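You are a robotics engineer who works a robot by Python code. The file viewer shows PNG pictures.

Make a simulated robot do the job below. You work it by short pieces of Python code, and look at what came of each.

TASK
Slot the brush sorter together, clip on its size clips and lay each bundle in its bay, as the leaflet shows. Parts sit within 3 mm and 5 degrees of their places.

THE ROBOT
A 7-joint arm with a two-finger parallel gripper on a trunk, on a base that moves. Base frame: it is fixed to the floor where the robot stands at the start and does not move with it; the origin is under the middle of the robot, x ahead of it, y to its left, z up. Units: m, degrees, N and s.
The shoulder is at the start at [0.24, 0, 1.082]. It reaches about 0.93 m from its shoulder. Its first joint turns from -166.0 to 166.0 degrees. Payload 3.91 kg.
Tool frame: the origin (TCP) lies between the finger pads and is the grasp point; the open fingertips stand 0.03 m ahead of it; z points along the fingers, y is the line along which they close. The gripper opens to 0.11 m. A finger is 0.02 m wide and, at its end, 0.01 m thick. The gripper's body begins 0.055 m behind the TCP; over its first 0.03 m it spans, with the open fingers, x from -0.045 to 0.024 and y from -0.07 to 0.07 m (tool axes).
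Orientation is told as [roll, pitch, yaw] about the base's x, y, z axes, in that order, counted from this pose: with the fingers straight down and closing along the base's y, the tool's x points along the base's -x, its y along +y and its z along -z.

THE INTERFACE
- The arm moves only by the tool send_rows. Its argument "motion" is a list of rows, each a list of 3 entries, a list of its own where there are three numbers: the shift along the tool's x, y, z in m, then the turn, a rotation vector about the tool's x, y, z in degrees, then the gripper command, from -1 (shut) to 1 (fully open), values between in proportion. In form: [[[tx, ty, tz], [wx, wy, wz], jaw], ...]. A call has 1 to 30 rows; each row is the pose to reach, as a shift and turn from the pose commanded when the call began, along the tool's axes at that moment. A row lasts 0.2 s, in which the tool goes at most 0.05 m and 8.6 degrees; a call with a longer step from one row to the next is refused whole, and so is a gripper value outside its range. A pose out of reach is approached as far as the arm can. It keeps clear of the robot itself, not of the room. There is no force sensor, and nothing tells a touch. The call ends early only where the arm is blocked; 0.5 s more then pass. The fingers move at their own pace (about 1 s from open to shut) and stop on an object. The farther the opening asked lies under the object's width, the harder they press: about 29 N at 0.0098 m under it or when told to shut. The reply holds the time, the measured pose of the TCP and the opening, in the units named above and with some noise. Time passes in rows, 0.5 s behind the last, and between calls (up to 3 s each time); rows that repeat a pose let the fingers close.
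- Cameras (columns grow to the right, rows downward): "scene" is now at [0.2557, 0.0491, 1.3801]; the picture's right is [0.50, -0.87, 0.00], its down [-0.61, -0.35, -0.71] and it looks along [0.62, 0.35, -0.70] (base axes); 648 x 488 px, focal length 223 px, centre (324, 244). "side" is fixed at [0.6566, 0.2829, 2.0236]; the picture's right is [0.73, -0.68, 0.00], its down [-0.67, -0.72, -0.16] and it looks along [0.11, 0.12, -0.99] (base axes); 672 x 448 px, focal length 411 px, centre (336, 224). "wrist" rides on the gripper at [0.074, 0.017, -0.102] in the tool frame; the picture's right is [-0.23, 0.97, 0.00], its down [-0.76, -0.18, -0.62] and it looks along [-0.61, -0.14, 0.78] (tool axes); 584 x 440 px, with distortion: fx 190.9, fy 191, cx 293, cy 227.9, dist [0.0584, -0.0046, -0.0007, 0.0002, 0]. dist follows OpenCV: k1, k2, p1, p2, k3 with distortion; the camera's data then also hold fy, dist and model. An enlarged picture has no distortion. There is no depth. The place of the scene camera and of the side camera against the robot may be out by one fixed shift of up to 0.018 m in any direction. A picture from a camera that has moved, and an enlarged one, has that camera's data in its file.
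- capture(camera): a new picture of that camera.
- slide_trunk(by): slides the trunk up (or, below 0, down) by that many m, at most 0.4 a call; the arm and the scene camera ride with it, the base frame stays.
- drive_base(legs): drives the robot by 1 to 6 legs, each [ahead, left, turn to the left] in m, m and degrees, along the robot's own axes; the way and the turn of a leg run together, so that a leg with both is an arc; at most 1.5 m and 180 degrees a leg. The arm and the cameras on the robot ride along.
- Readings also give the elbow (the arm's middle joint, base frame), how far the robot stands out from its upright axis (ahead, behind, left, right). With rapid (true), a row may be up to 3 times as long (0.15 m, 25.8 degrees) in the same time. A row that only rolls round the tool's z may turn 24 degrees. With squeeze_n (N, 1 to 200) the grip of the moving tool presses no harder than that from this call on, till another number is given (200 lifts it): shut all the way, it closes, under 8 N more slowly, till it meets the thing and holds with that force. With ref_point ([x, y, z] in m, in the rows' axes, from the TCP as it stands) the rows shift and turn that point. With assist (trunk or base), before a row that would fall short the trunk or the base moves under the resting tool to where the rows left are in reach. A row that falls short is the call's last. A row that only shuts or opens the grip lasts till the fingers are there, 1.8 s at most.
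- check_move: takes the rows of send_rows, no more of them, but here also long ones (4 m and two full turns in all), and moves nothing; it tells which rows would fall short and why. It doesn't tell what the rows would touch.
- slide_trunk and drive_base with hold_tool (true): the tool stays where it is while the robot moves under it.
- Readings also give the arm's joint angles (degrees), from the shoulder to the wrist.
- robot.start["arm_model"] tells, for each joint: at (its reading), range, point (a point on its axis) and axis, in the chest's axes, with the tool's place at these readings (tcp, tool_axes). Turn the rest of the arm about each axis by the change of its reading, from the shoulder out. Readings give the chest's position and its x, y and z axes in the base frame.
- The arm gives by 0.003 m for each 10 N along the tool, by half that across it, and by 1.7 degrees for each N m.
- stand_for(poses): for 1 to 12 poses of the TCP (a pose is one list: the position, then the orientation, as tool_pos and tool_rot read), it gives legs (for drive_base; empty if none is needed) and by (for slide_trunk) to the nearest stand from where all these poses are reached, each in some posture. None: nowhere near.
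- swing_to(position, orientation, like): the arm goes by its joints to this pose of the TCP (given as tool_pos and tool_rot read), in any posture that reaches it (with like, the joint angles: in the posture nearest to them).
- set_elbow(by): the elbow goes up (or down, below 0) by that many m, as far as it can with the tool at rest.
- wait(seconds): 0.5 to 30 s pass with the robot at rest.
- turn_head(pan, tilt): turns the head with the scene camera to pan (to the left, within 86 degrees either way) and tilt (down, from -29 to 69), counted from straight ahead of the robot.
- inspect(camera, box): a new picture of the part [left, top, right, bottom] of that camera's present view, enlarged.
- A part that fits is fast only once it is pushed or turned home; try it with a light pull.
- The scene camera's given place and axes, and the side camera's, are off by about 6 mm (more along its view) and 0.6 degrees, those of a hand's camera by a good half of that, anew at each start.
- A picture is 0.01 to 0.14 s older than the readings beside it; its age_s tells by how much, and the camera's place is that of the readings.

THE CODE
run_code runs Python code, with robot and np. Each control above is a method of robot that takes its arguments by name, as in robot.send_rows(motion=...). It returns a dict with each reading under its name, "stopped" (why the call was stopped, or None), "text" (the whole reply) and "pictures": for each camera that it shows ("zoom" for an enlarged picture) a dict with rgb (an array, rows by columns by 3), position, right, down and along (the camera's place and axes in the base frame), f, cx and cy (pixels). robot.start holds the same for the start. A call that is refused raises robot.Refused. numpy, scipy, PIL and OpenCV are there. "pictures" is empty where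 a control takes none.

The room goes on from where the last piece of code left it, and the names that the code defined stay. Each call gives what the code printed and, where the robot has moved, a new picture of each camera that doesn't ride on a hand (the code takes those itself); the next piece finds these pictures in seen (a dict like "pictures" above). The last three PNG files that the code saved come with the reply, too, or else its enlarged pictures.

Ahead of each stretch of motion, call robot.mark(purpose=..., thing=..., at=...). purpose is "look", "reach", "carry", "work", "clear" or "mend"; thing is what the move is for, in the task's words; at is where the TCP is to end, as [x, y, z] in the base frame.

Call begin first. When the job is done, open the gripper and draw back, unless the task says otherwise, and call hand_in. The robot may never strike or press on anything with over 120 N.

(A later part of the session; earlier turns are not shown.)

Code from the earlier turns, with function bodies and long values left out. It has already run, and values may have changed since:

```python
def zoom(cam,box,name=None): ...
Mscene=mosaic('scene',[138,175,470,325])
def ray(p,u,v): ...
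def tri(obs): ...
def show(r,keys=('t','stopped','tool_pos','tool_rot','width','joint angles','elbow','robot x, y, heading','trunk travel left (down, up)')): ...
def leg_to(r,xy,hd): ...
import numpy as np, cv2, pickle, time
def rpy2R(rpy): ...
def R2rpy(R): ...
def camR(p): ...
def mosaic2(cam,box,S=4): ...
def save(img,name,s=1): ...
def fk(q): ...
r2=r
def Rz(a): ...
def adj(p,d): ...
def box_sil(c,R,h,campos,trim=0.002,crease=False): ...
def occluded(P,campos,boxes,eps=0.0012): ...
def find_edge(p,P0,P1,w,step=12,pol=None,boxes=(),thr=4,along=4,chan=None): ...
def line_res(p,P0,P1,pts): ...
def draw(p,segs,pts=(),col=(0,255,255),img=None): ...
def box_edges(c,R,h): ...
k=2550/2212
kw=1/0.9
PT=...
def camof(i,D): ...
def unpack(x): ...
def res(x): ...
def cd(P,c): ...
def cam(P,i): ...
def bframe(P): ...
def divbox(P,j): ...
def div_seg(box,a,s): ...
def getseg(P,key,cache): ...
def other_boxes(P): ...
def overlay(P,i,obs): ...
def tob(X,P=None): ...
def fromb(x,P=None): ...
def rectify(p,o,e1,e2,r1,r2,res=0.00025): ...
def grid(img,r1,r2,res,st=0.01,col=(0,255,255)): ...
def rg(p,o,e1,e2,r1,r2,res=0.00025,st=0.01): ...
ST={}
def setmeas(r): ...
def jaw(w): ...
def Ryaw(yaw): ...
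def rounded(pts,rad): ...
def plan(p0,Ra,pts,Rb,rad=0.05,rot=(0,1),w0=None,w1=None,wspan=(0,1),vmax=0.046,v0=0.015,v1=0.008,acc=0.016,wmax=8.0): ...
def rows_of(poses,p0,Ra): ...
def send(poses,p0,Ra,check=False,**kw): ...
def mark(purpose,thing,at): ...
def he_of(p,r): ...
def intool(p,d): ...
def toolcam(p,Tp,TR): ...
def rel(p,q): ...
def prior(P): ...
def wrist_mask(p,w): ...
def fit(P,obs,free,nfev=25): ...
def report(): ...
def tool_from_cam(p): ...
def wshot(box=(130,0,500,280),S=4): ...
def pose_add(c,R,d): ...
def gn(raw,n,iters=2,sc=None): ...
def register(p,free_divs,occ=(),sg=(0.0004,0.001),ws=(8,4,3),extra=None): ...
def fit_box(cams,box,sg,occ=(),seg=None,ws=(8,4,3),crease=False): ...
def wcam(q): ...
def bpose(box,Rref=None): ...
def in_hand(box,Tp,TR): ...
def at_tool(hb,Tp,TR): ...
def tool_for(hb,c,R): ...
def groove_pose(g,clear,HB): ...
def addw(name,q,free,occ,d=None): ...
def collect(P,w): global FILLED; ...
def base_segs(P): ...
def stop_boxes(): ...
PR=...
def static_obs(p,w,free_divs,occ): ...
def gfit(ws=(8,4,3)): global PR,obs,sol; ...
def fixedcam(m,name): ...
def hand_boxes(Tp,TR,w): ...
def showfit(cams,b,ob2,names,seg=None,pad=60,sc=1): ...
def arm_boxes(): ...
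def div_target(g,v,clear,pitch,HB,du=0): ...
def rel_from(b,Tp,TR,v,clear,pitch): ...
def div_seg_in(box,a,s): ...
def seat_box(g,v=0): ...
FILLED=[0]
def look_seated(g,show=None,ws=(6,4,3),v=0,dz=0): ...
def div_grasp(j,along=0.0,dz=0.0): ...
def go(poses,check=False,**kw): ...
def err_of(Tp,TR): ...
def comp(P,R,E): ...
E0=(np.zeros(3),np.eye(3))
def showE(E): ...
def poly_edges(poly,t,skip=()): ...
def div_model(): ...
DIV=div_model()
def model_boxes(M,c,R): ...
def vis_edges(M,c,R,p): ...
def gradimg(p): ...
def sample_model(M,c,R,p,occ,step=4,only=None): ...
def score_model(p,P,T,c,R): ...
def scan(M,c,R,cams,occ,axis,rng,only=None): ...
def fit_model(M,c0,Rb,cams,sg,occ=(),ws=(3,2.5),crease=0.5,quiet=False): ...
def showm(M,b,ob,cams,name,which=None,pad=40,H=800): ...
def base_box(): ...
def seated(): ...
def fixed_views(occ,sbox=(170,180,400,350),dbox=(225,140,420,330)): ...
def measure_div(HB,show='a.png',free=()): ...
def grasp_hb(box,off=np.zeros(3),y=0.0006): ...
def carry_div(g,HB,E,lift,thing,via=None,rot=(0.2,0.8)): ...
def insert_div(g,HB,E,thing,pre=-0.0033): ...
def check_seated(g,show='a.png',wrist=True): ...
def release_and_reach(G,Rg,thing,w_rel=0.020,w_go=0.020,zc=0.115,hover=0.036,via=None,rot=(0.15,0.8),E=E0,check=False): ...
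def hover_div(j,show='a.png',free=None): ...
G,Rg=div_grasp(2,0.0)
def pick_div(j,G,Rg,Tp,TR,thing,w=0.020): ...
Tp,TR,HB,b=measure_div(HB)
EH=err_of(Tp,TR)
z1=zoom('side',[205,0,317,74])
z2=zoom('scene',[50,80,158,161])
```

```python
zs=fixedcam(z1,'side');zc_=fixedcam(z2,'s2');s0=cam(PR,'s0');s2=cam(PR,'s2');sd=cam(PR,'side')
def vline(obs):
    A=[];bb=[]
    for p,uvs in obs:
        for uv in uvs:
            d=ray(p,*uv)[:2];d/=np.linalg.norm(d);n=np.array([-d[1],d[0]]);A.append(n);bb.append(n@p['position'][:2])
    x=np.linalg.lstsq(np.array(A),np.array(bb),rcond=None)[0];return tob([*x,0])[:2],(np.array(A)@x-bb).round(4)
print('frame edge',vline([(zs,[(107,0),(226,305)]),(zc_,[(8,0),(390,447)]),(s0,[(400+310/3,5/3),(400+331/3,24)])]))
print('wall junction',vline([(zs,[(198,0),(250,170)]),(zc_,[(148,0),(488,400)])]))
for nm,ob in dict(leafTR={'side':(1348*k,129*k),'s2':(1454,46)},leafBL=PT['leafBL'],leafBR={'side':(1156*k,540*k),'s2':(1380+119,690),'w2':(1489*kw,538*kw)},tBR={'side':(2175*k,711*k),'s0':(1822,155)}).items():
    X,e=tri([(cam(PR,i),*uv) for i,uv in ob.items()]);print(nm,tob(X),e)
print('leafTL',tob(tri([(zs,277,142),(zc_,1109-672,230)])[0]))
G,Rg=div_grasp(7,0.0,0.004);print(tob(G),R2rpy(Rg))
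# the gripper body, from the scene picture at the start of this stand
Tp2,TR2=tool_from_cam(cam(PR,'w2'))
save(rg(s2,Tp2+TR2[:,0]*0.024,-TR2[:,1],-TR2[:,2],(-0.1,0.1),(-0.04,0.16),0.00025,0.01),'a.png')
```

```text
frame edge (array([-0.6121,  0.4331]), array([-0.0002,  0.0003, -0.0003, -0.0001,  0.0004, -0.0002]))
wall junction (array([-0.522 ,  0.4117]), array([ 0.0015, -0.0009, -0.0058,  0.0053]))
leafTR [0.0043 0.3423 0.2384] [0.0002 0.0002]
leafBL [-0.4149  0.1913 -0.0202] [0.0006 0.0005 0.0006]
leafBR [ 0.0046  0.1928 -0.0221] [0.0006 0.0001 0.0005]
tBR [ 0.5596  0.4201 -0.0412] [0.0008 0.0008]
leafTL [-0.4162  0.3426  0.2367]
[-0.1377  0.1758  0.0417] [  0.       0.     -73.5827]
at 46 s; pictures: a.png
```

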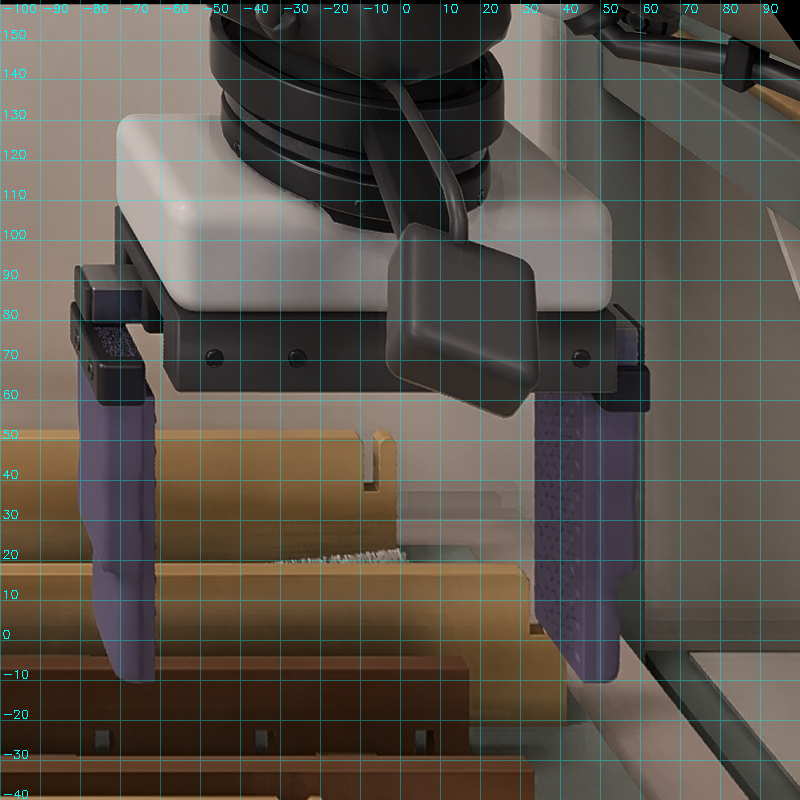

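```python
G,Rg=div_grasp(7,0.01,0.002)
release_and_reach(G,Rg,'fourth divider',hover=0.036,rot=(0.18,0.85),check=True)
r=release_and_reach(G,Rg,'fourth divider',hover=0.036,rot=(0.18,0.85))
Tp,TR=hover_div(7)
```

```text
every row is in reach
t 46.8 tcp [-0.0628 -0.0019  0.0458] rot [0.0, -0.6, 15.5] w 0.02 err mm [ 0.4 -0.5 -0.6] deg [ 0.35  0.12 -0.03] q [33.5, 101.0, -92.3, 135.7, -84.5, 80.7, -78.4] elb [0.29 0.03 0.31] trunk 0.085
t 50.5 tcp [-0.1283  0.1777  0.0767] rot [0.2, -0.2, -73.9] w 0.02 err mm [-0.6  1.8  1. ] deg [ 0.2  -0.2  -0.32] q [19.5, 104.9, -96.8, 97.9, -76.3, 81.6, -14.1] elb [0.21 0.06 0.33] trunk 0.085
 reg wrist n 94 med 0.12 d [0.93 0.64 0.21] [-0.02  0.    0.  ]
 tcp [-0.1274  0.1785  0.077 ] [  0.1997  -0.2138 -73.8149] E [0.25 2.53 1.24] [ 0.2  -0.21 -0.23] n on divider 55
at 50 s; pictures: scene, side, a.png
```

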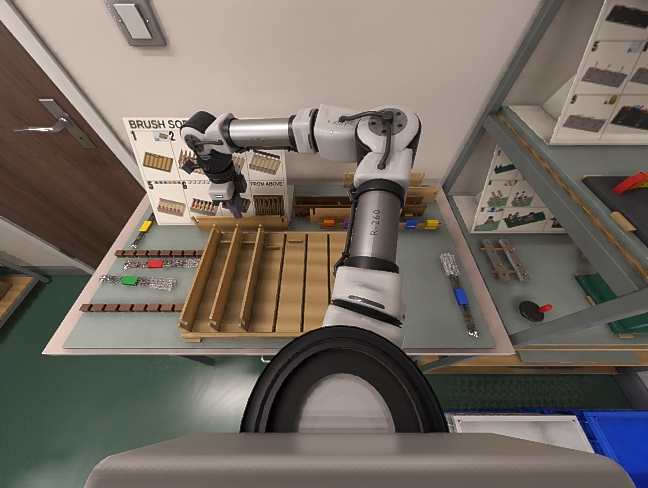

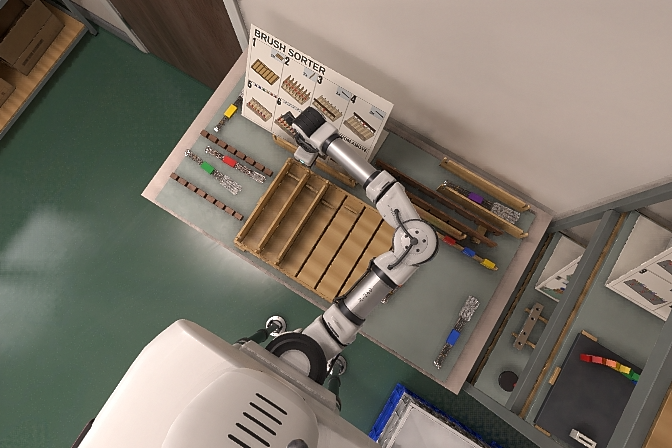

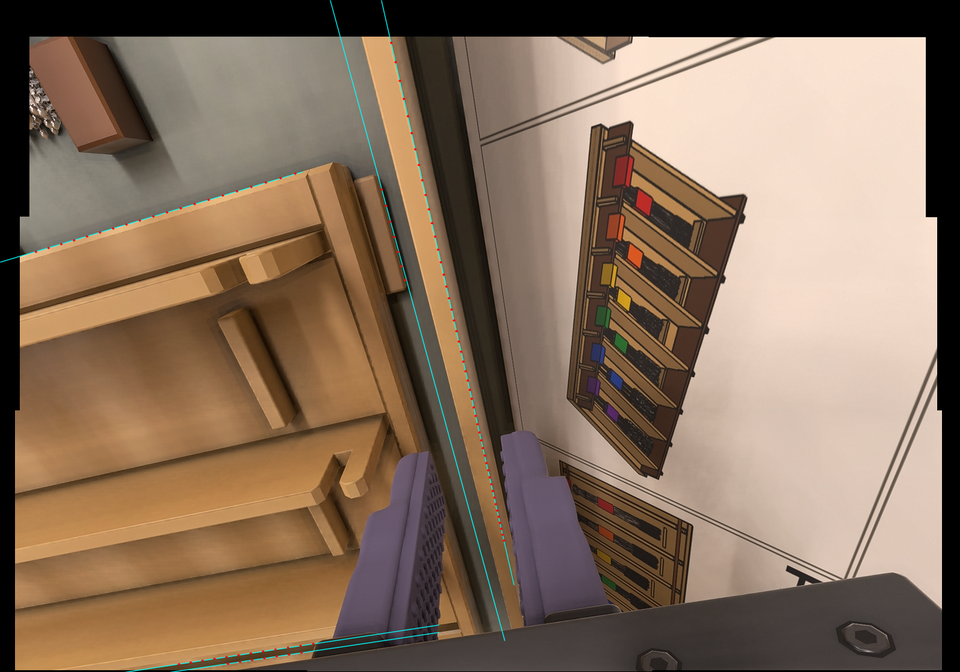

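```python
W=ST['W'];p=wcam(W)
def model_segs(M,c,R,p): return [(c+R@M['E'][k_][0],c+R@M['E'][k_][1]) for k_,s in vis_edges(M,c,R,p)]
def allsegs(p,free):
    S=[v[:2] for k_,v in base_segs(PR).items() if k_[0] in('bu','bv')]
    o,R=bframe(PR);S+=[(fromb([-PR['Lu'],PR['Lv'],0]),fromb([PR['Lu'],PR['Lv'],0]))]
    for g in FILLED: b=seat_box(g,-0.0004);S+=model_segs(DIV,b[0]+[0,0,.0004],b[1],p)
    for j in free: b=divbox(PR,j);S+=model_segs(DIV,b[0],b[1],p)
    return S
save(draw(p,allsegs(p,[7])),'a.png',1)
cams=fixed_views(hand_boxes(ST['p'],ST['R'],ST['w'])+arm_boxes()+seated())
save(draw(cams[0],allsegs(cams[0],[7]))[:500,:900],'b.png',1.5)
```

```text
reg scene n 124 med 0.17 d [-0.03 -0.2  -0.04] [0.   0.02 0.03]
at 50 s; pictures: a.png, b.png
```

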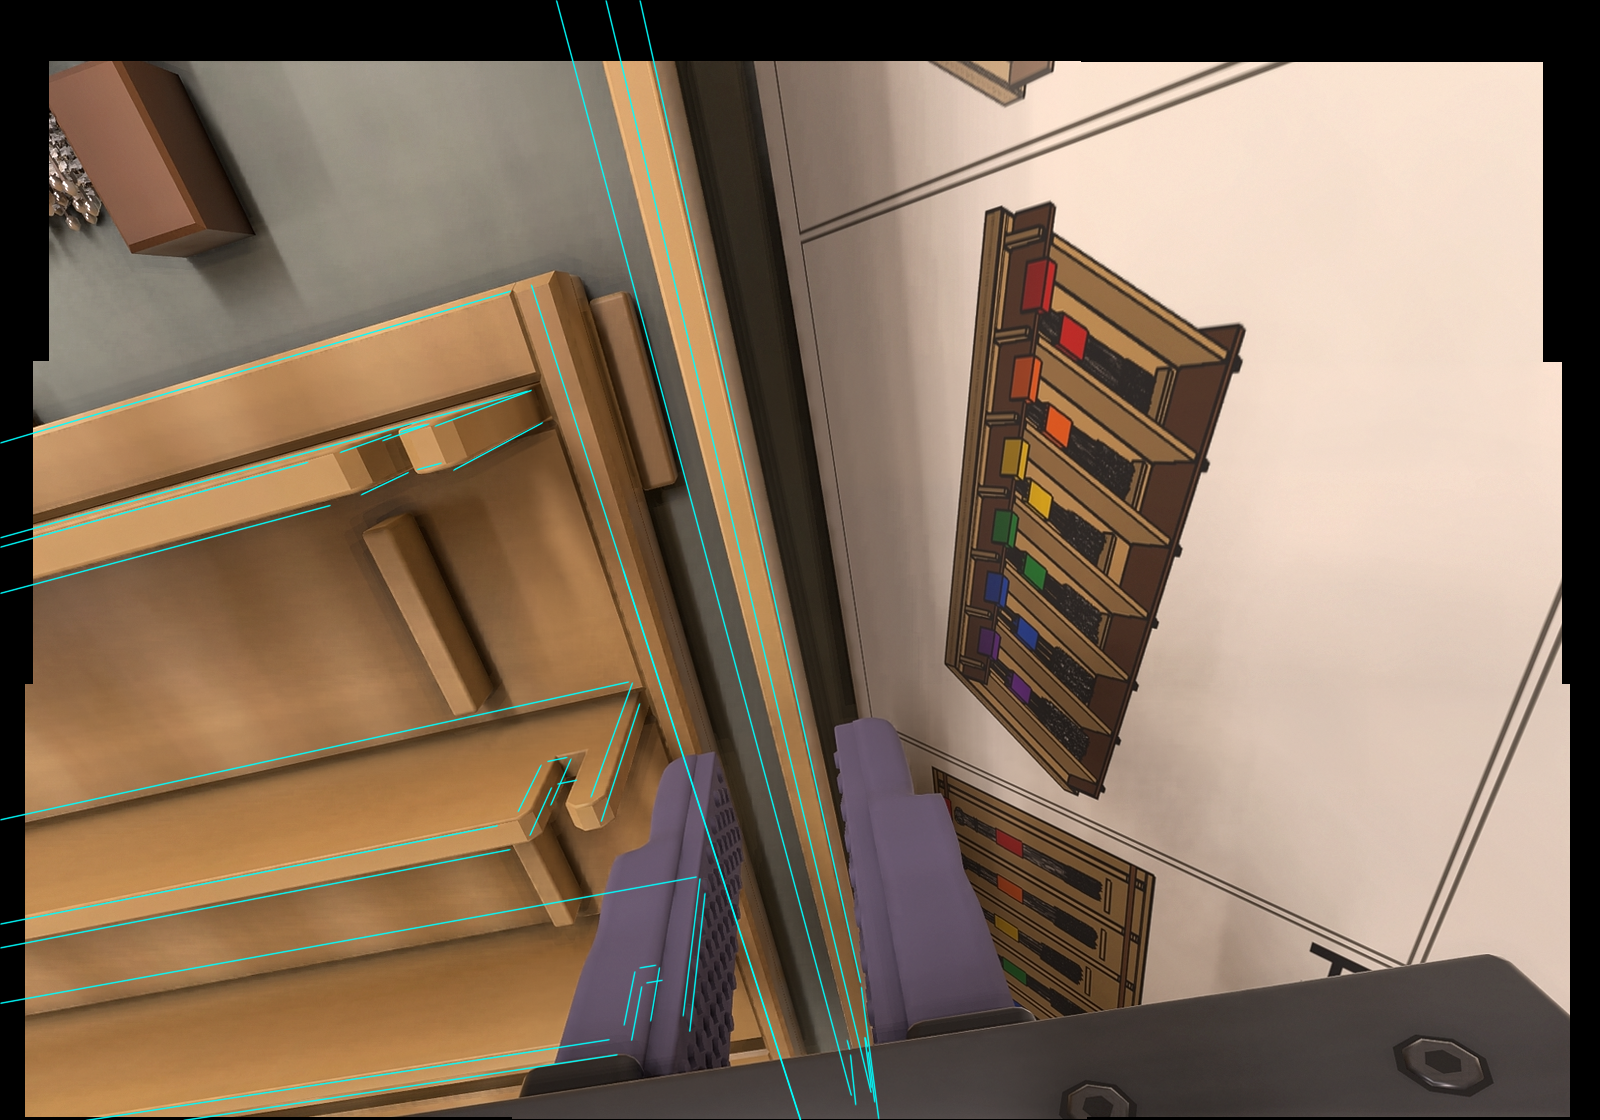

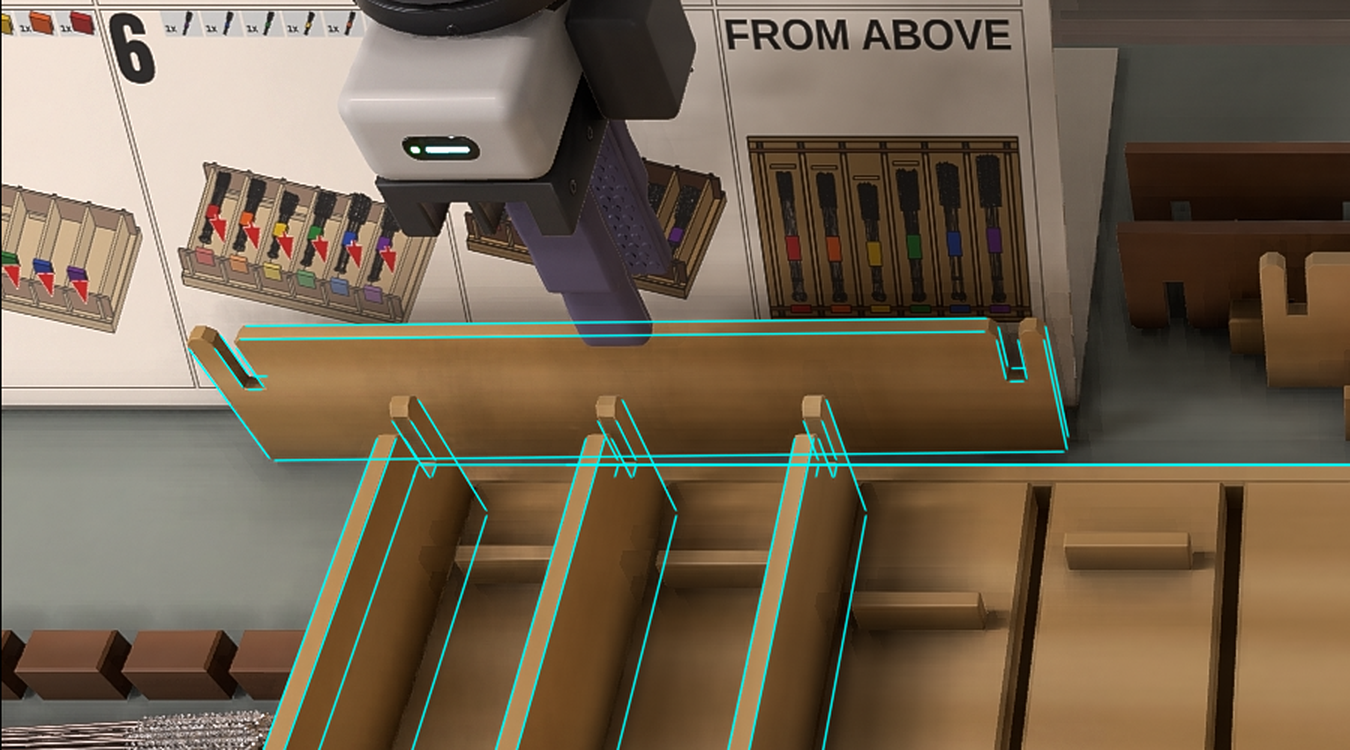

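```python
SEAT={0:-0.0003,1:-0.0001,2:-0.0008}
def seat_pose(g):
    b=seat_box(g,SEAT.get(g,-0.0004));return b[0]+[0,0,.0003],b[1]
def model_obs(M,c,R,p,w,occ,tag):
    out=[];own=[(a,b,h-0.0003) for a,b,h in model_boxes(M,c,R)]
    for k_,sil in vis_edges(M,c,R,p):
        if not sil: continue
        A,B=c+R@M['E'][k_][0],c+R@M['E'][k_][1];L=np.linalg.norm(B-A)
        pts=find_edge(p,A,B,w,step=24 if L>0.1 else 8,boxes=own+list(occ),thr=3)
        if len(pts): out.append((tag,A,B,pts))
    return out
def seated_extra(occ=()):
    def f(p,w):
        out=[]
        for g in FILLED: out+=model_obs(DIV,*seat_pose(g),p,w,[base_box()]+[seat_box(k_) for k_ in FILLED if k_!=g]+list(occ),('s',g))
        return out
    return f
o,R=bframe(PR)
p0=dict(p);p0['position']=p['position']+R@[0.001,-0.003,0]
p1,ob,d=register(p0,[7],occ=seated(),sg=(0.002,0.001),ws=(14,7,3),extra=seated_extra())
Tp,TR=tool_from_cam(p1);print(tob(Tp),tob(ST['p']),R2rpy(TR),showE(err_of(Tp,TR)))
save(draw(p1,[o_[1:3] for o_ in ob],[o_[3] for o_ in ob])[:,:1000],'a.png',0.8)
```

```text
reg wrist n 214 med 0.19 d [-0.55 -0.03 -0.23] [-0.04 -0.02 -0.02]
[-0.1275  0.1742  0.0769] [-0.1283  0.1777  0.0767] [  0.1688  -0.2278 -73.814 ] (array([ 0.17, -1.8 ,  1.19]), array([ 0.17, -0.23, -0.23]))
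at 50 s; pictures: a.png
```

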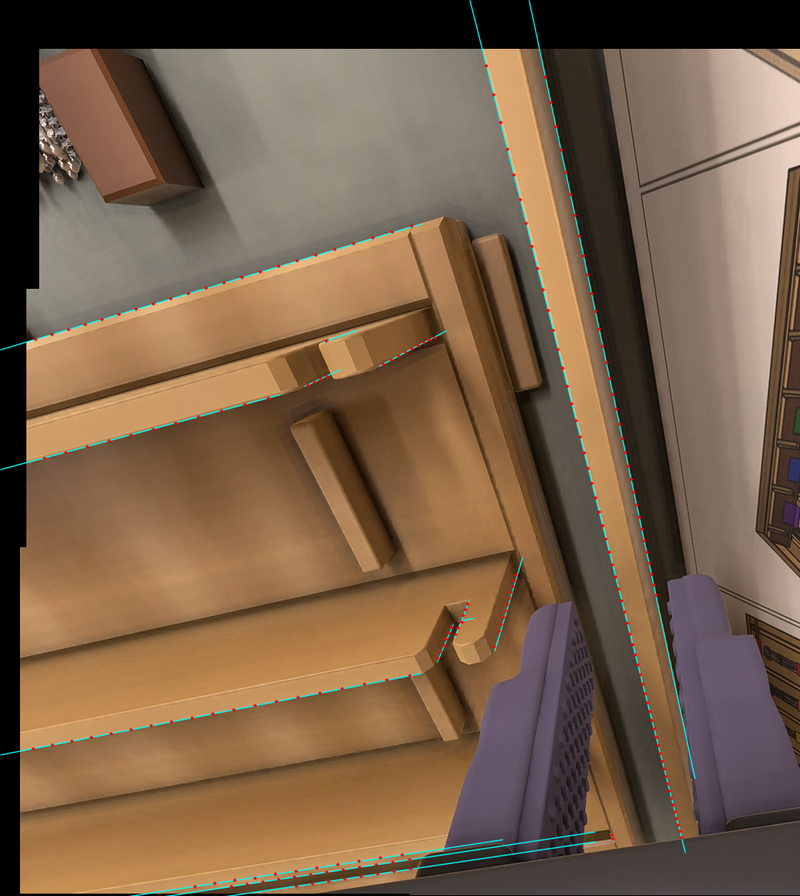

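```python
OFF90=Tp-ST['p'];E90=err_of(Tp,TR)
HB=pick_div(7,G,Rg,Tp,TR,'fourth divider')
def carry_div(g,HB,E,lift,thing,via=None,rot=(0.2,0.8),check=False,r0=0.02):
    P1,R1=comp(*div_target(g,0.003,0.0085,1.4,HB),E);p0,Ra=ST['TC']
    zc=max(p0[2]+lift,P1[2]+0.03)
    pts=[np.r_[p0[:2],zc]]+([np.r_[fromb([*v_,0])[:2],zc] for v_ in via] if via else [])+[np.r_[P1[:2],zc],P1]
    ps=plan(p0,Ra,pts,R1,rad=[r0]+[0.1]*(len(pts)-3)+[0.025],rot=rot,w1=0.0,v1=0.003,acc=0.010,v0=0.012)
    if check:
        for p_,R_,_ in ps:
            bx=at_tool(HB,p_,R_);X=tob(np.array([bx[0]+bx[1]@(bx[2]*[s,0,-1]) for s in(-1,1)]));print((X*1e3).round(0).ravel())
        return go(ps,check=True)
    mark('carry',thing,P1-[0,0,0.022]);return go(ps)
carry_div(3,HB,EH,0.098,'fourth divider',rot=(0.29,0.80),check=True)
```

```text
t 52.3 tcp [-0.1272  0.179   0.0393] rot [0.3, 0.3, -73.8] w 0.005 err mm [0.6 1.2 0.8] deg [ 0.3   0.3  -0.22] q [19.3, 102.1, -99.7, 98.2, -79.4, 78.5, -13.8] elb [0.21 0.06 0.3 ] trunk 0.085
[0.0111 0.0006 0.0335]
[-278.  176.  -11.    1.  180.  -10.]
[-278.  176.   14.    1.  180.   15.]
[-278.  176.   48.    1.  180.   49.]
[-265.  153.   71.   14.  169.   72.]
[-250.  117.   70.   24.  171.   72.]
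[-236.   86.   70.   29.  175.   73.]
[-220.   56.   70.   31.  180.   73.]
[-202.   29.   70.   30.  185.   73.]
[-182.    3.   70.   27.  188.   73.]
[-160.  -20.   69.   23.  191.   73.]
[-136.  -42.   69.   17.  191.   73.]
[-111.  -62.   69.   10.  189.   74.]
[-84. -81.  69.   2. 185.  74.]
[-55. -98.  69.  -5. 177.  74.]
[ -23. -116.   69.  -10.  163.   74.]
[  -1. -135.   54.   -1.  144.   60.]
[   0. -136.   29.    0.  143.   34.]
[   0. -136.   12.    0.  143.   18.]
[   0. -136.    5.    0.  143.   11.]
every row is in reach
at 52 s; pictures: scene, side
```

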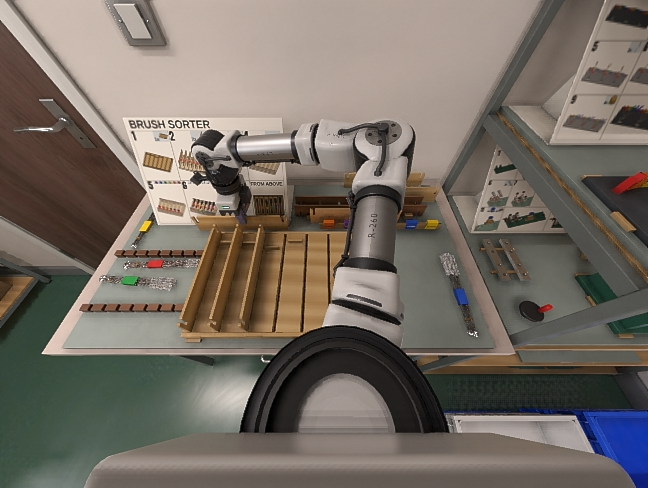

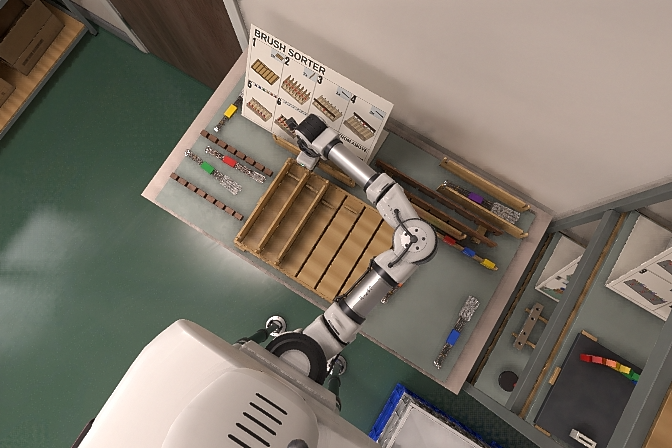

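```python
r=carry_div(3,HB,EH,0.098,'fourth divider',rot=(0.29,0.80))
Tp,TR,HB,b=measure_div(HB)
```

```text
t 56.5 tcp [0.0003 0.0138 0.0735] rot [0.0, -1.1, 15.3] w 0.005 err mm [-0.4  0.6  0.5] deg [ 0.24  0.13 -0.26] q [46.6, 97.5, -85.2, 138.7, -82.5, 87.6, -87.4] elb [ 0.36 -0.01  0.29] trunk 0.085
 reg wrist n 343 med 0.17 d [-0.38 -0.17  0.16] [-0.03 -0.05  0.05]
 reg scene n 165 med 0.18 d [ 0.03 -0.26 -0.16] [0.01 0.02 0.03]
 scan best mm [-0.8 -1. ] -1.0
 fit n 205 med 0.2 d [ 0.14 -0.02 -0.23] [-0.   -0.04  0.02] sd [0.07 0.02 0.14] [0.02 0.11 0.02]
 pose [ 0.21  2.47 39.39] [ 1.44  0.06 -0.35] in hand [11.93  0.56 33.7 ] [ 0.03 -0.04 -0.02] E [0.07 0.49 0.28] [ 0.25  0.08 -0.31]
at 57 s; pictures: scene, side, a.png
```

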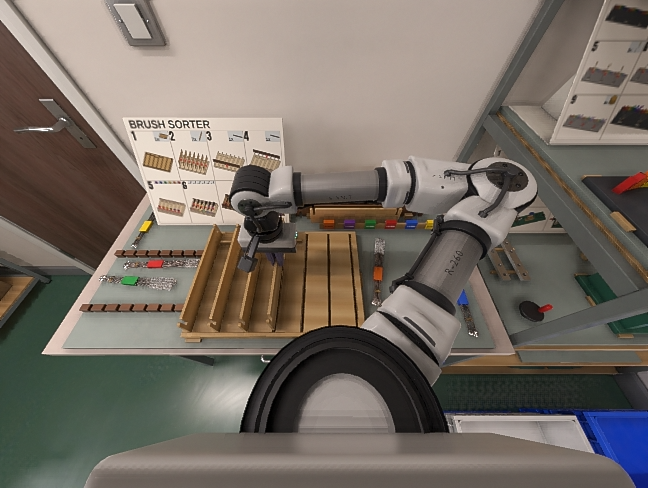

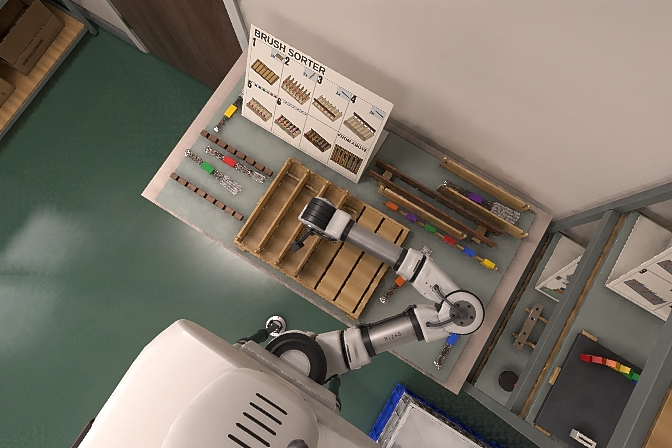

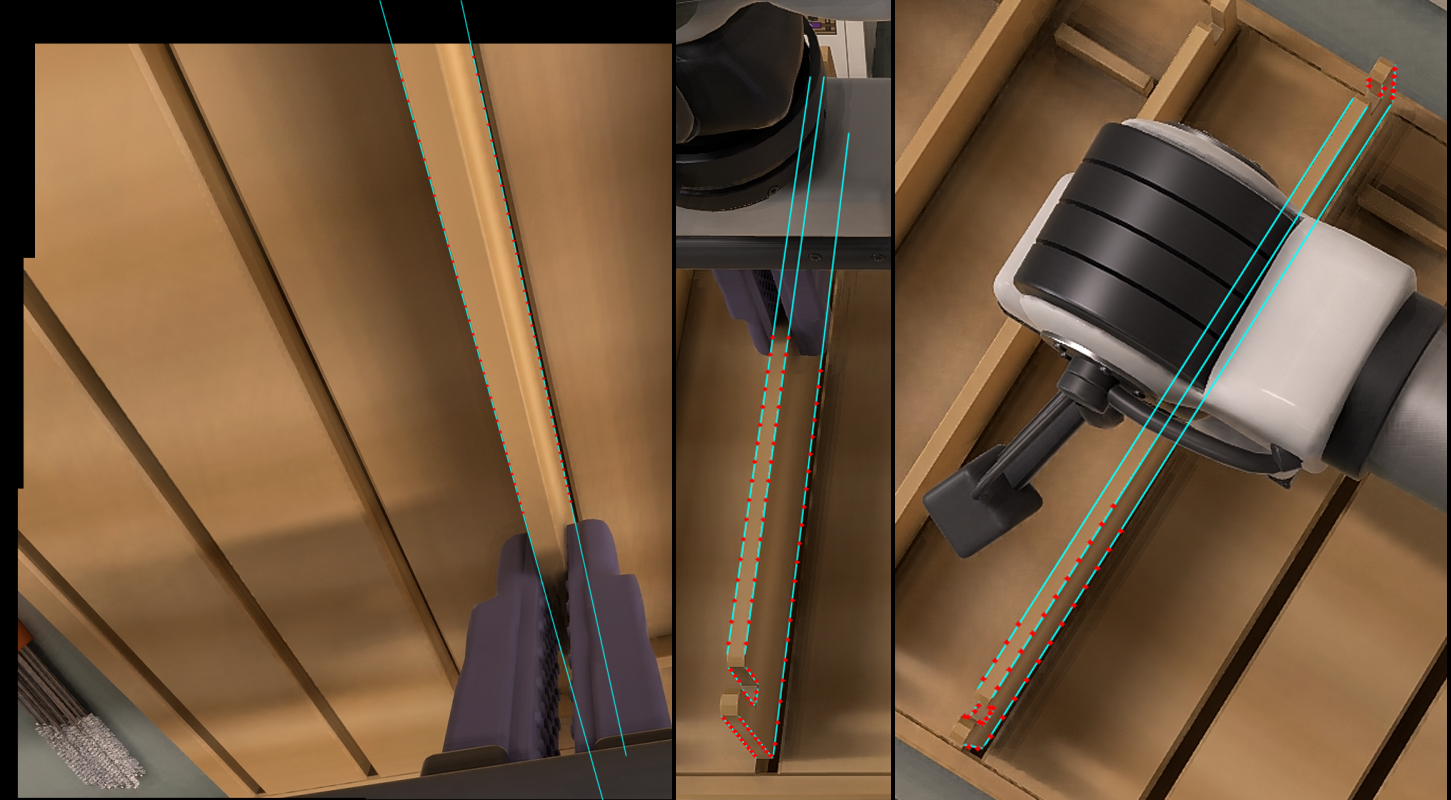

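```python
EH=err_of(Tp,TR)
r=insert_div(3,HB,EH,'fourth divider',pre=-0.0028)
b=check_seated(3,show='b.png');SEAT[3]=tob(b[0])[1]
assert abs(tob(b[0])[2]-0.018)<0.0012
def hover_div(j,off,show='a.png',free=None):
    W=wshot((100,0,500,280));p=wcam(W);p['position']=p['position']+off
    p,ob,d=register(p,free or [j],occ=seated(),sg=(0.0015,0.001),ws=(16,8,3),extra=seated_extra());Tp,TR=tool_from_cam(p)
    print(' tcp',tob(Tp),R2rpy(TR),'E',*showE(err_of(Tp,TR)),'n on divider',sum(len(o_[3]) for o_ in ob if o_[0][0]=='d' and o_[0][1]==j))
    if show: save(draw(p,[o_[1:3] for o_ in ob],[o_[3] for o_ in ob]),show,0.7)
    ST['W']=W;ST['Wp']=p;return Tp,TR
G,Rg=div_grasp(4,0.02,0.003)
r=release_and_reach(G,Rg,'fifth divider',hover=0.036,rot=(0.15,0.85),w_go=0.016,E=(E90[0],np.eye(3)))
Tp,TR=hover_div(4,OFF90,free=[4,5,6])
```

```text
t 58.8 tcp [0.0006 0.0119 0.0517] rot [-0.4, 0.3, 15.7] w 0.005 err mm [0.2 0.7 2.5] deg [ 0.29 -0.2  -0.21] q [45.8, 96.1, -88.9, 138.3, -84.8, 86.5, -87.8] elb [ 0.36 -0.01  0.28] trunk 0.085
 reg wrist n 277 med 0.15 d [ 0.48  0.02 -0.2 ] [-0.04 -0.03  0.04]
 tcp [0.0002 0.0119 0.0519] E [-0.21  0.79  2.75] [ 0.32 -0.18 -0.23]
 reg scene n 131 med 0.17 d [-0.   -0.16 -0.16] [0.   0.01 0.02]
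 z scan mm [1.  2.5]
 fit n 118 med 0.07 d [-0.03  0.12 -0.69] [-0.18 -0.03  0.07] sd [0.1  0.09 0.18] [0.16 0.13 0.03]
 seat error [-0.12 -0.03  0.71] [ 0.03 -0.18  0.07]
t 59.6 tcp [0.0002 0.0126 0.0484] rot [-0.3, 0.3, 15.8] w 0.02 err mm [-0.2  1.5 -0.8] deg [ 0.29 -0.1  -0.11] q [45.8, 96.0, -89.2, 138.4, -85.1, 86.4, -87.7] elb [ 0.36 -0.01  0.27] trunk 0.085
t 63.6 tcp [0.2317 0.2088 0.0764] rot [0.2, 0.1, -74.4] w 0.016 err mm [ 0.6 -0.1  0.9] deg [0.2  0.1  0.03] q [63.8, 99.4, -91.3, 103.1, -81.2, 86.4, -51.1] elb [ 0.43 -0.1   0.29] trunk 0.085
 reg wrist n 228 med 0.13 d [ 1.05 -1.52  0.14] [ 0.   -0.06 -0.05]
 tcp [0.2316 0.2064 0.0756] [  0.12     0.0755 -74.374 ] E [ 0.54 -2.5   0.01] [0.12 0.08 0.06] n on divider 92
at 64 s; pictures: scene, side, b.png, a.png
```

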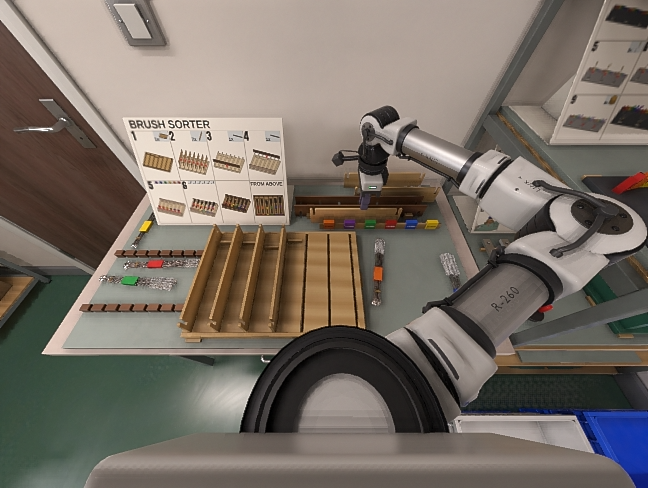

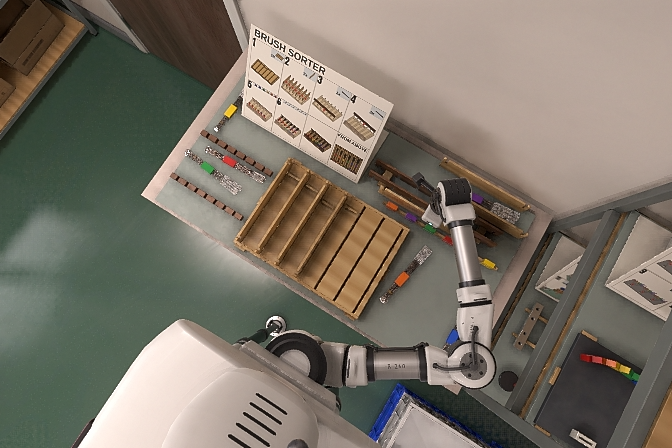

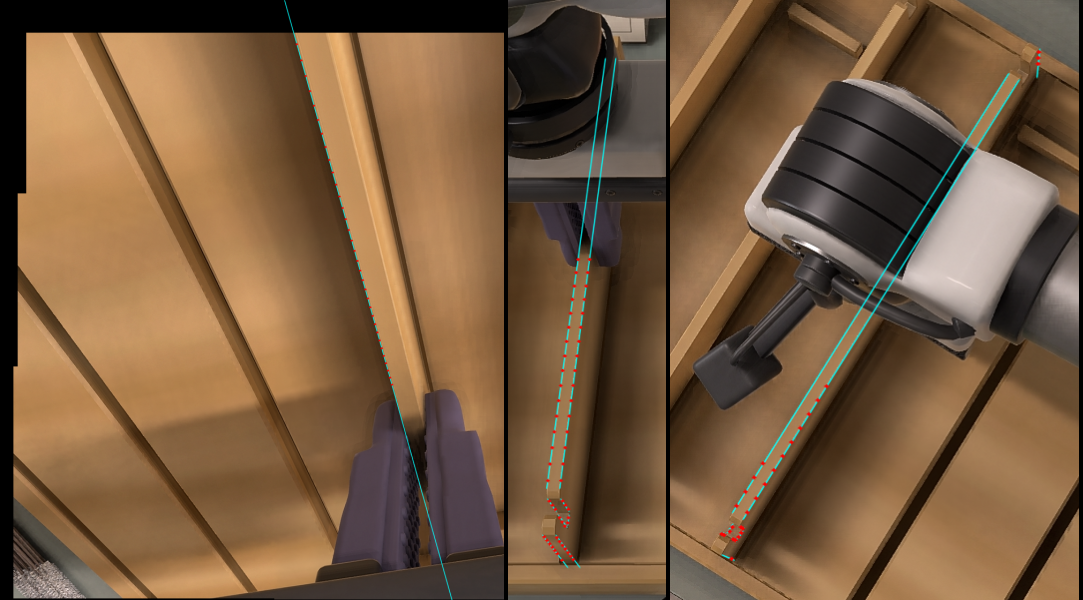

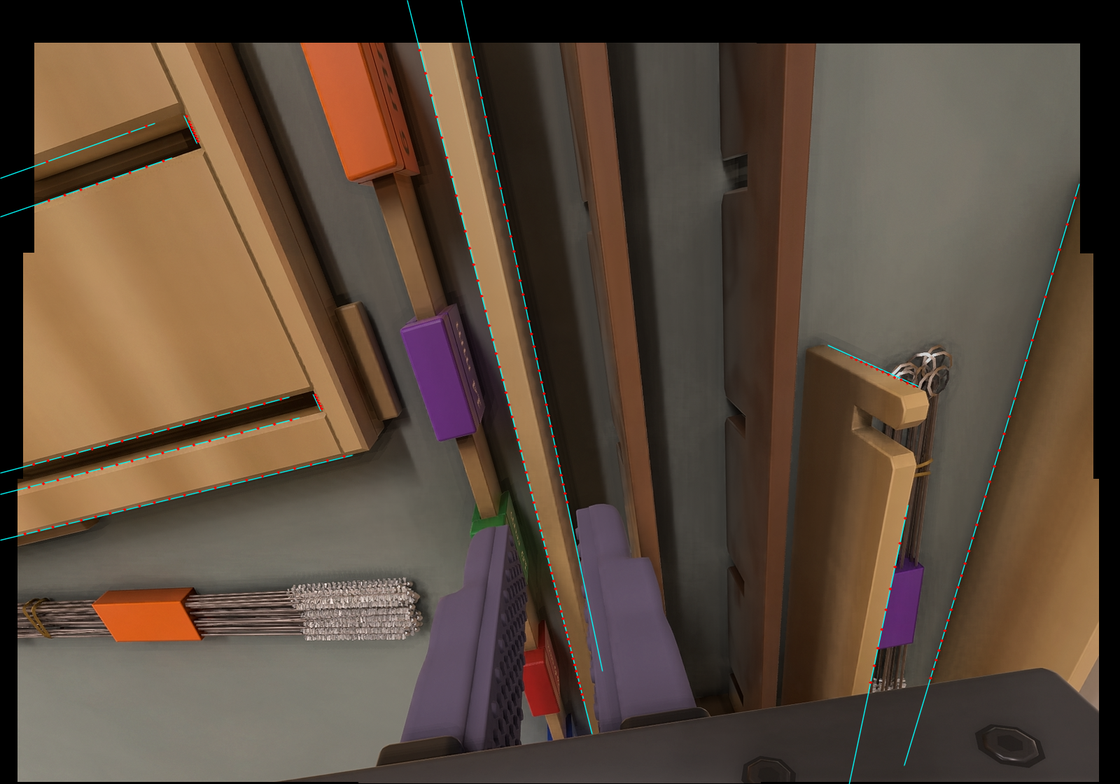

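```python
OFF90=Tp-ST['p'];E90=err_of(Tp,TR);WP4=ST['Wp']
HB=pick_div(4,G,Rg,Tp,TR,'fifth divider',w=0.016)
t=carry_div(4,HB,EH,0.098,'fifth divider',rot=(0.26,0.80),check=True)
assert 'every row' in t
r=carry_div(4,HB,EH,0.098,'fifth divider',rot=(0.26,0.80))
Tp,TR,HB,b=measure_div(HB)
```

```text
t 65.2 tcp [0.23   0.2092 0.0409] rot [0.1, 0.0, -74.4] w 0.0047 err mm [-0.7 -0.4  0.2] deg [ 0.1  -0.    0.03] q [63.4, 97.1, -94.4, 103.4, -84.2, 83.9, -50.6] elb [ 0.43 -0.09  0.28] trunk 0.085
[0.0187 0.0006 0.0339]
[ 72. 210.  -8. 352. 210.  -8.]
[ 72. 210.  17. 352. 210.  17.]
[ 72. 210.  53. 352. 210.  53.]
[ 56. 183.  73. 335. 198.  73.]
[ 43. 144.  73. 317. 197.  73.]
[ 36. 109.  72. 301. 199.  74.]
[ 34.  77.  72. 284. 201.  74.]
[ 34.  47.  72. 265. 204.  74.]
[ 38.  19.  72. 245. 206.  74.]
[ 43.  -7.  71. 223. 206.  75.]
[ 51. -31.  71. 200. 205.  75.]
[ 59. -53.  71. 175. 201.  75.]
[ 68. -73.  70. 149. 194.  75.]
[ 76. -92.  70. 120. 183.  75.]
[  81. -113.   70.   87.  166.   76.]
[  66. -135.   57.   64.  144.   62.]
[  65. -137.   30.   63.  143.   36.]
[  65. -137.   13.   63.  143.   19.]
[  65. -137.    6.   63.  143.   11.]
every row is in reach
t 69.4 tcp [0.0641 0.0214 0.0745] rot [0.1, -1.3, 15.8] w 0.0047 err mm [-0.2  1.1  0.3] deg [ 0.15  0.33 -0.12] q [59.0, 96.0, -83.1, 140.8, -82.1, 89.5, -98.1] elb [ 0.42 -0.07  0.27] trunk 0.085
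 reg wrist n 274 med 0.19 d [ 0.22  0.13 -0.23] [-0.03 -0.04  0.02]
 reg scene n 121 med 0.52 d [-0.07  1.1   1.49] [-0.03 -0.01 -0.  ]
 scan best mm [-2.6 -2.6] -2.6
 fit n 181 med 0.17 d [0.33 0.05 0.2 ] [-0.04  0.01  0.04] sd [0.14 0.03 0.2 ] [0.02 0.13 0.02]
 pose [63.33  1.28 40.59] [ 1.31 -0.09  0.14] in hand [20.97  0.75 33.75] [ 0.23  0.01 -0.01] E [-0.33  1.09  0.57] [ 0.17  0.22 -0.17]
at 69 s; pictures: scene, side, a.png
```

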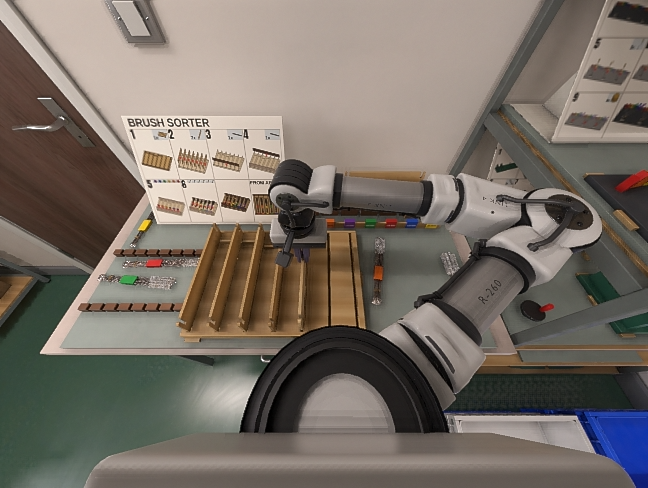

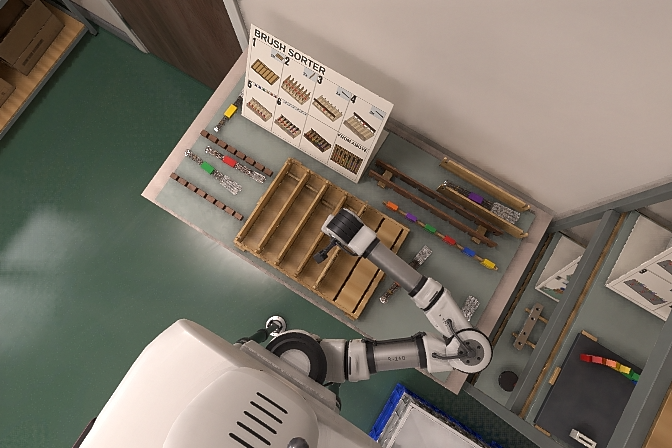

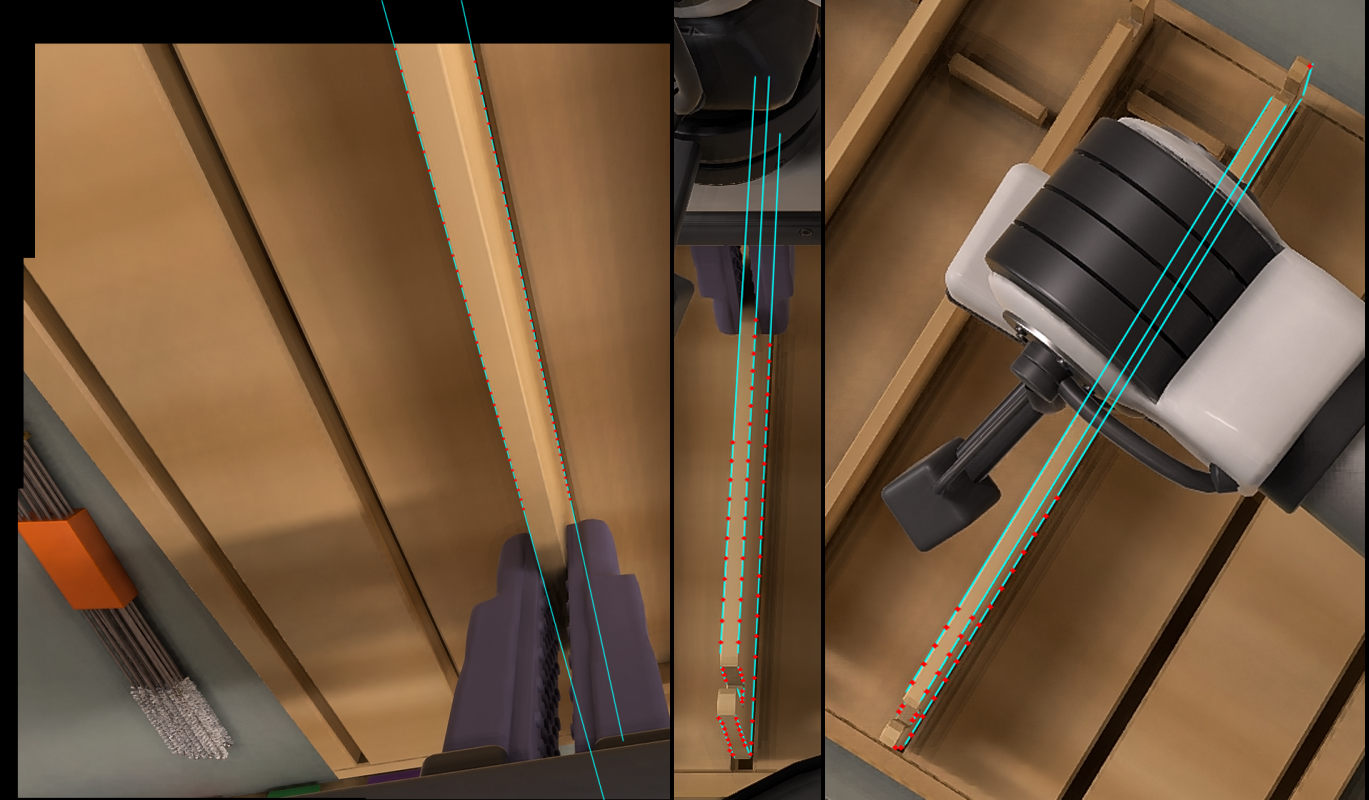

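```python
def fixed_views(occ,sbox=(170,180,400,350),dbox=(225,140,420,330)):
    ms=mosaic2('scene',list(sbox),6);md=mosaic2('side',list(dbox),6)
    a0=ST.get('scene') or cam(PR,'s2');q=dict(ms)
    for k_ in('position','right','down','along'): q[k_]=a0[k_]
    oc=[b for b in occ if not any(np.allclose(b[0],s[0]) for s in seated())]
    a,ob,_=register(q,[],occ=occ,sg=(0.004,0.002),ws=(12,8,4,3),extra=seated_extra(oc))
    ST['scene']={k_:a[k_] for k_ in('position','right','down','along')};ST['sob']=ob
    return [a,fixedcam(md,'side')]
print(ST['r']['chest position'],ST['r']['chest axes'],ST['r']['head pan, tilt'],r2['chest position'])
Tp,TR,HB,b=measure_div(HB)
a=ST['cams'][1];save(draw(a,[o_[1:3] for o_ in ST['sob']],[o_[3] for o_ in ST['sob']]),'b.png',0.9);print(tob(a['position']),tob(cam(PR,'s2')['position']))
```

```text
[0.405, 0.224, 1.0778] [[0.9633, 0.2684, 0.0], [-0.2684, 0.9633, 0.0], [0.0, 0.0, 1.0]] [0.0, 55.1] [0.4048, 0.2247, 1.0822]
 reg wrist n 274 med 0.19 d [ 0.23  0.13 -0.23] [-0.03 -0.04  0.02]
 reg scene n 223 med 1.04 d [-0.29 -2.49 -3.64] [0.01 0.04 0.08]
 scan best mm [ 0.4 -0.2] 0.4
 fit n 182 med 0.47 d [0.31 0.12 0.92] [-0.09  0.25  0.  ] sd [0.19 0.03 0.24] [0.03 0.15 0.02]
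 pose [63.22  1.96 41.53] [ 1.06 -0.17  0.11] in hand [20.26  0.85 32.82] [0.08 0.25 0.04] E [-0.33  1.09  0.57] [ 0.17  0.22 -0.17]
[ 0.1134 -0.2657  0.5358] [ 0.1137 -0.2657  0.5314]
at 69 s; pictures: a.png, b.png
```

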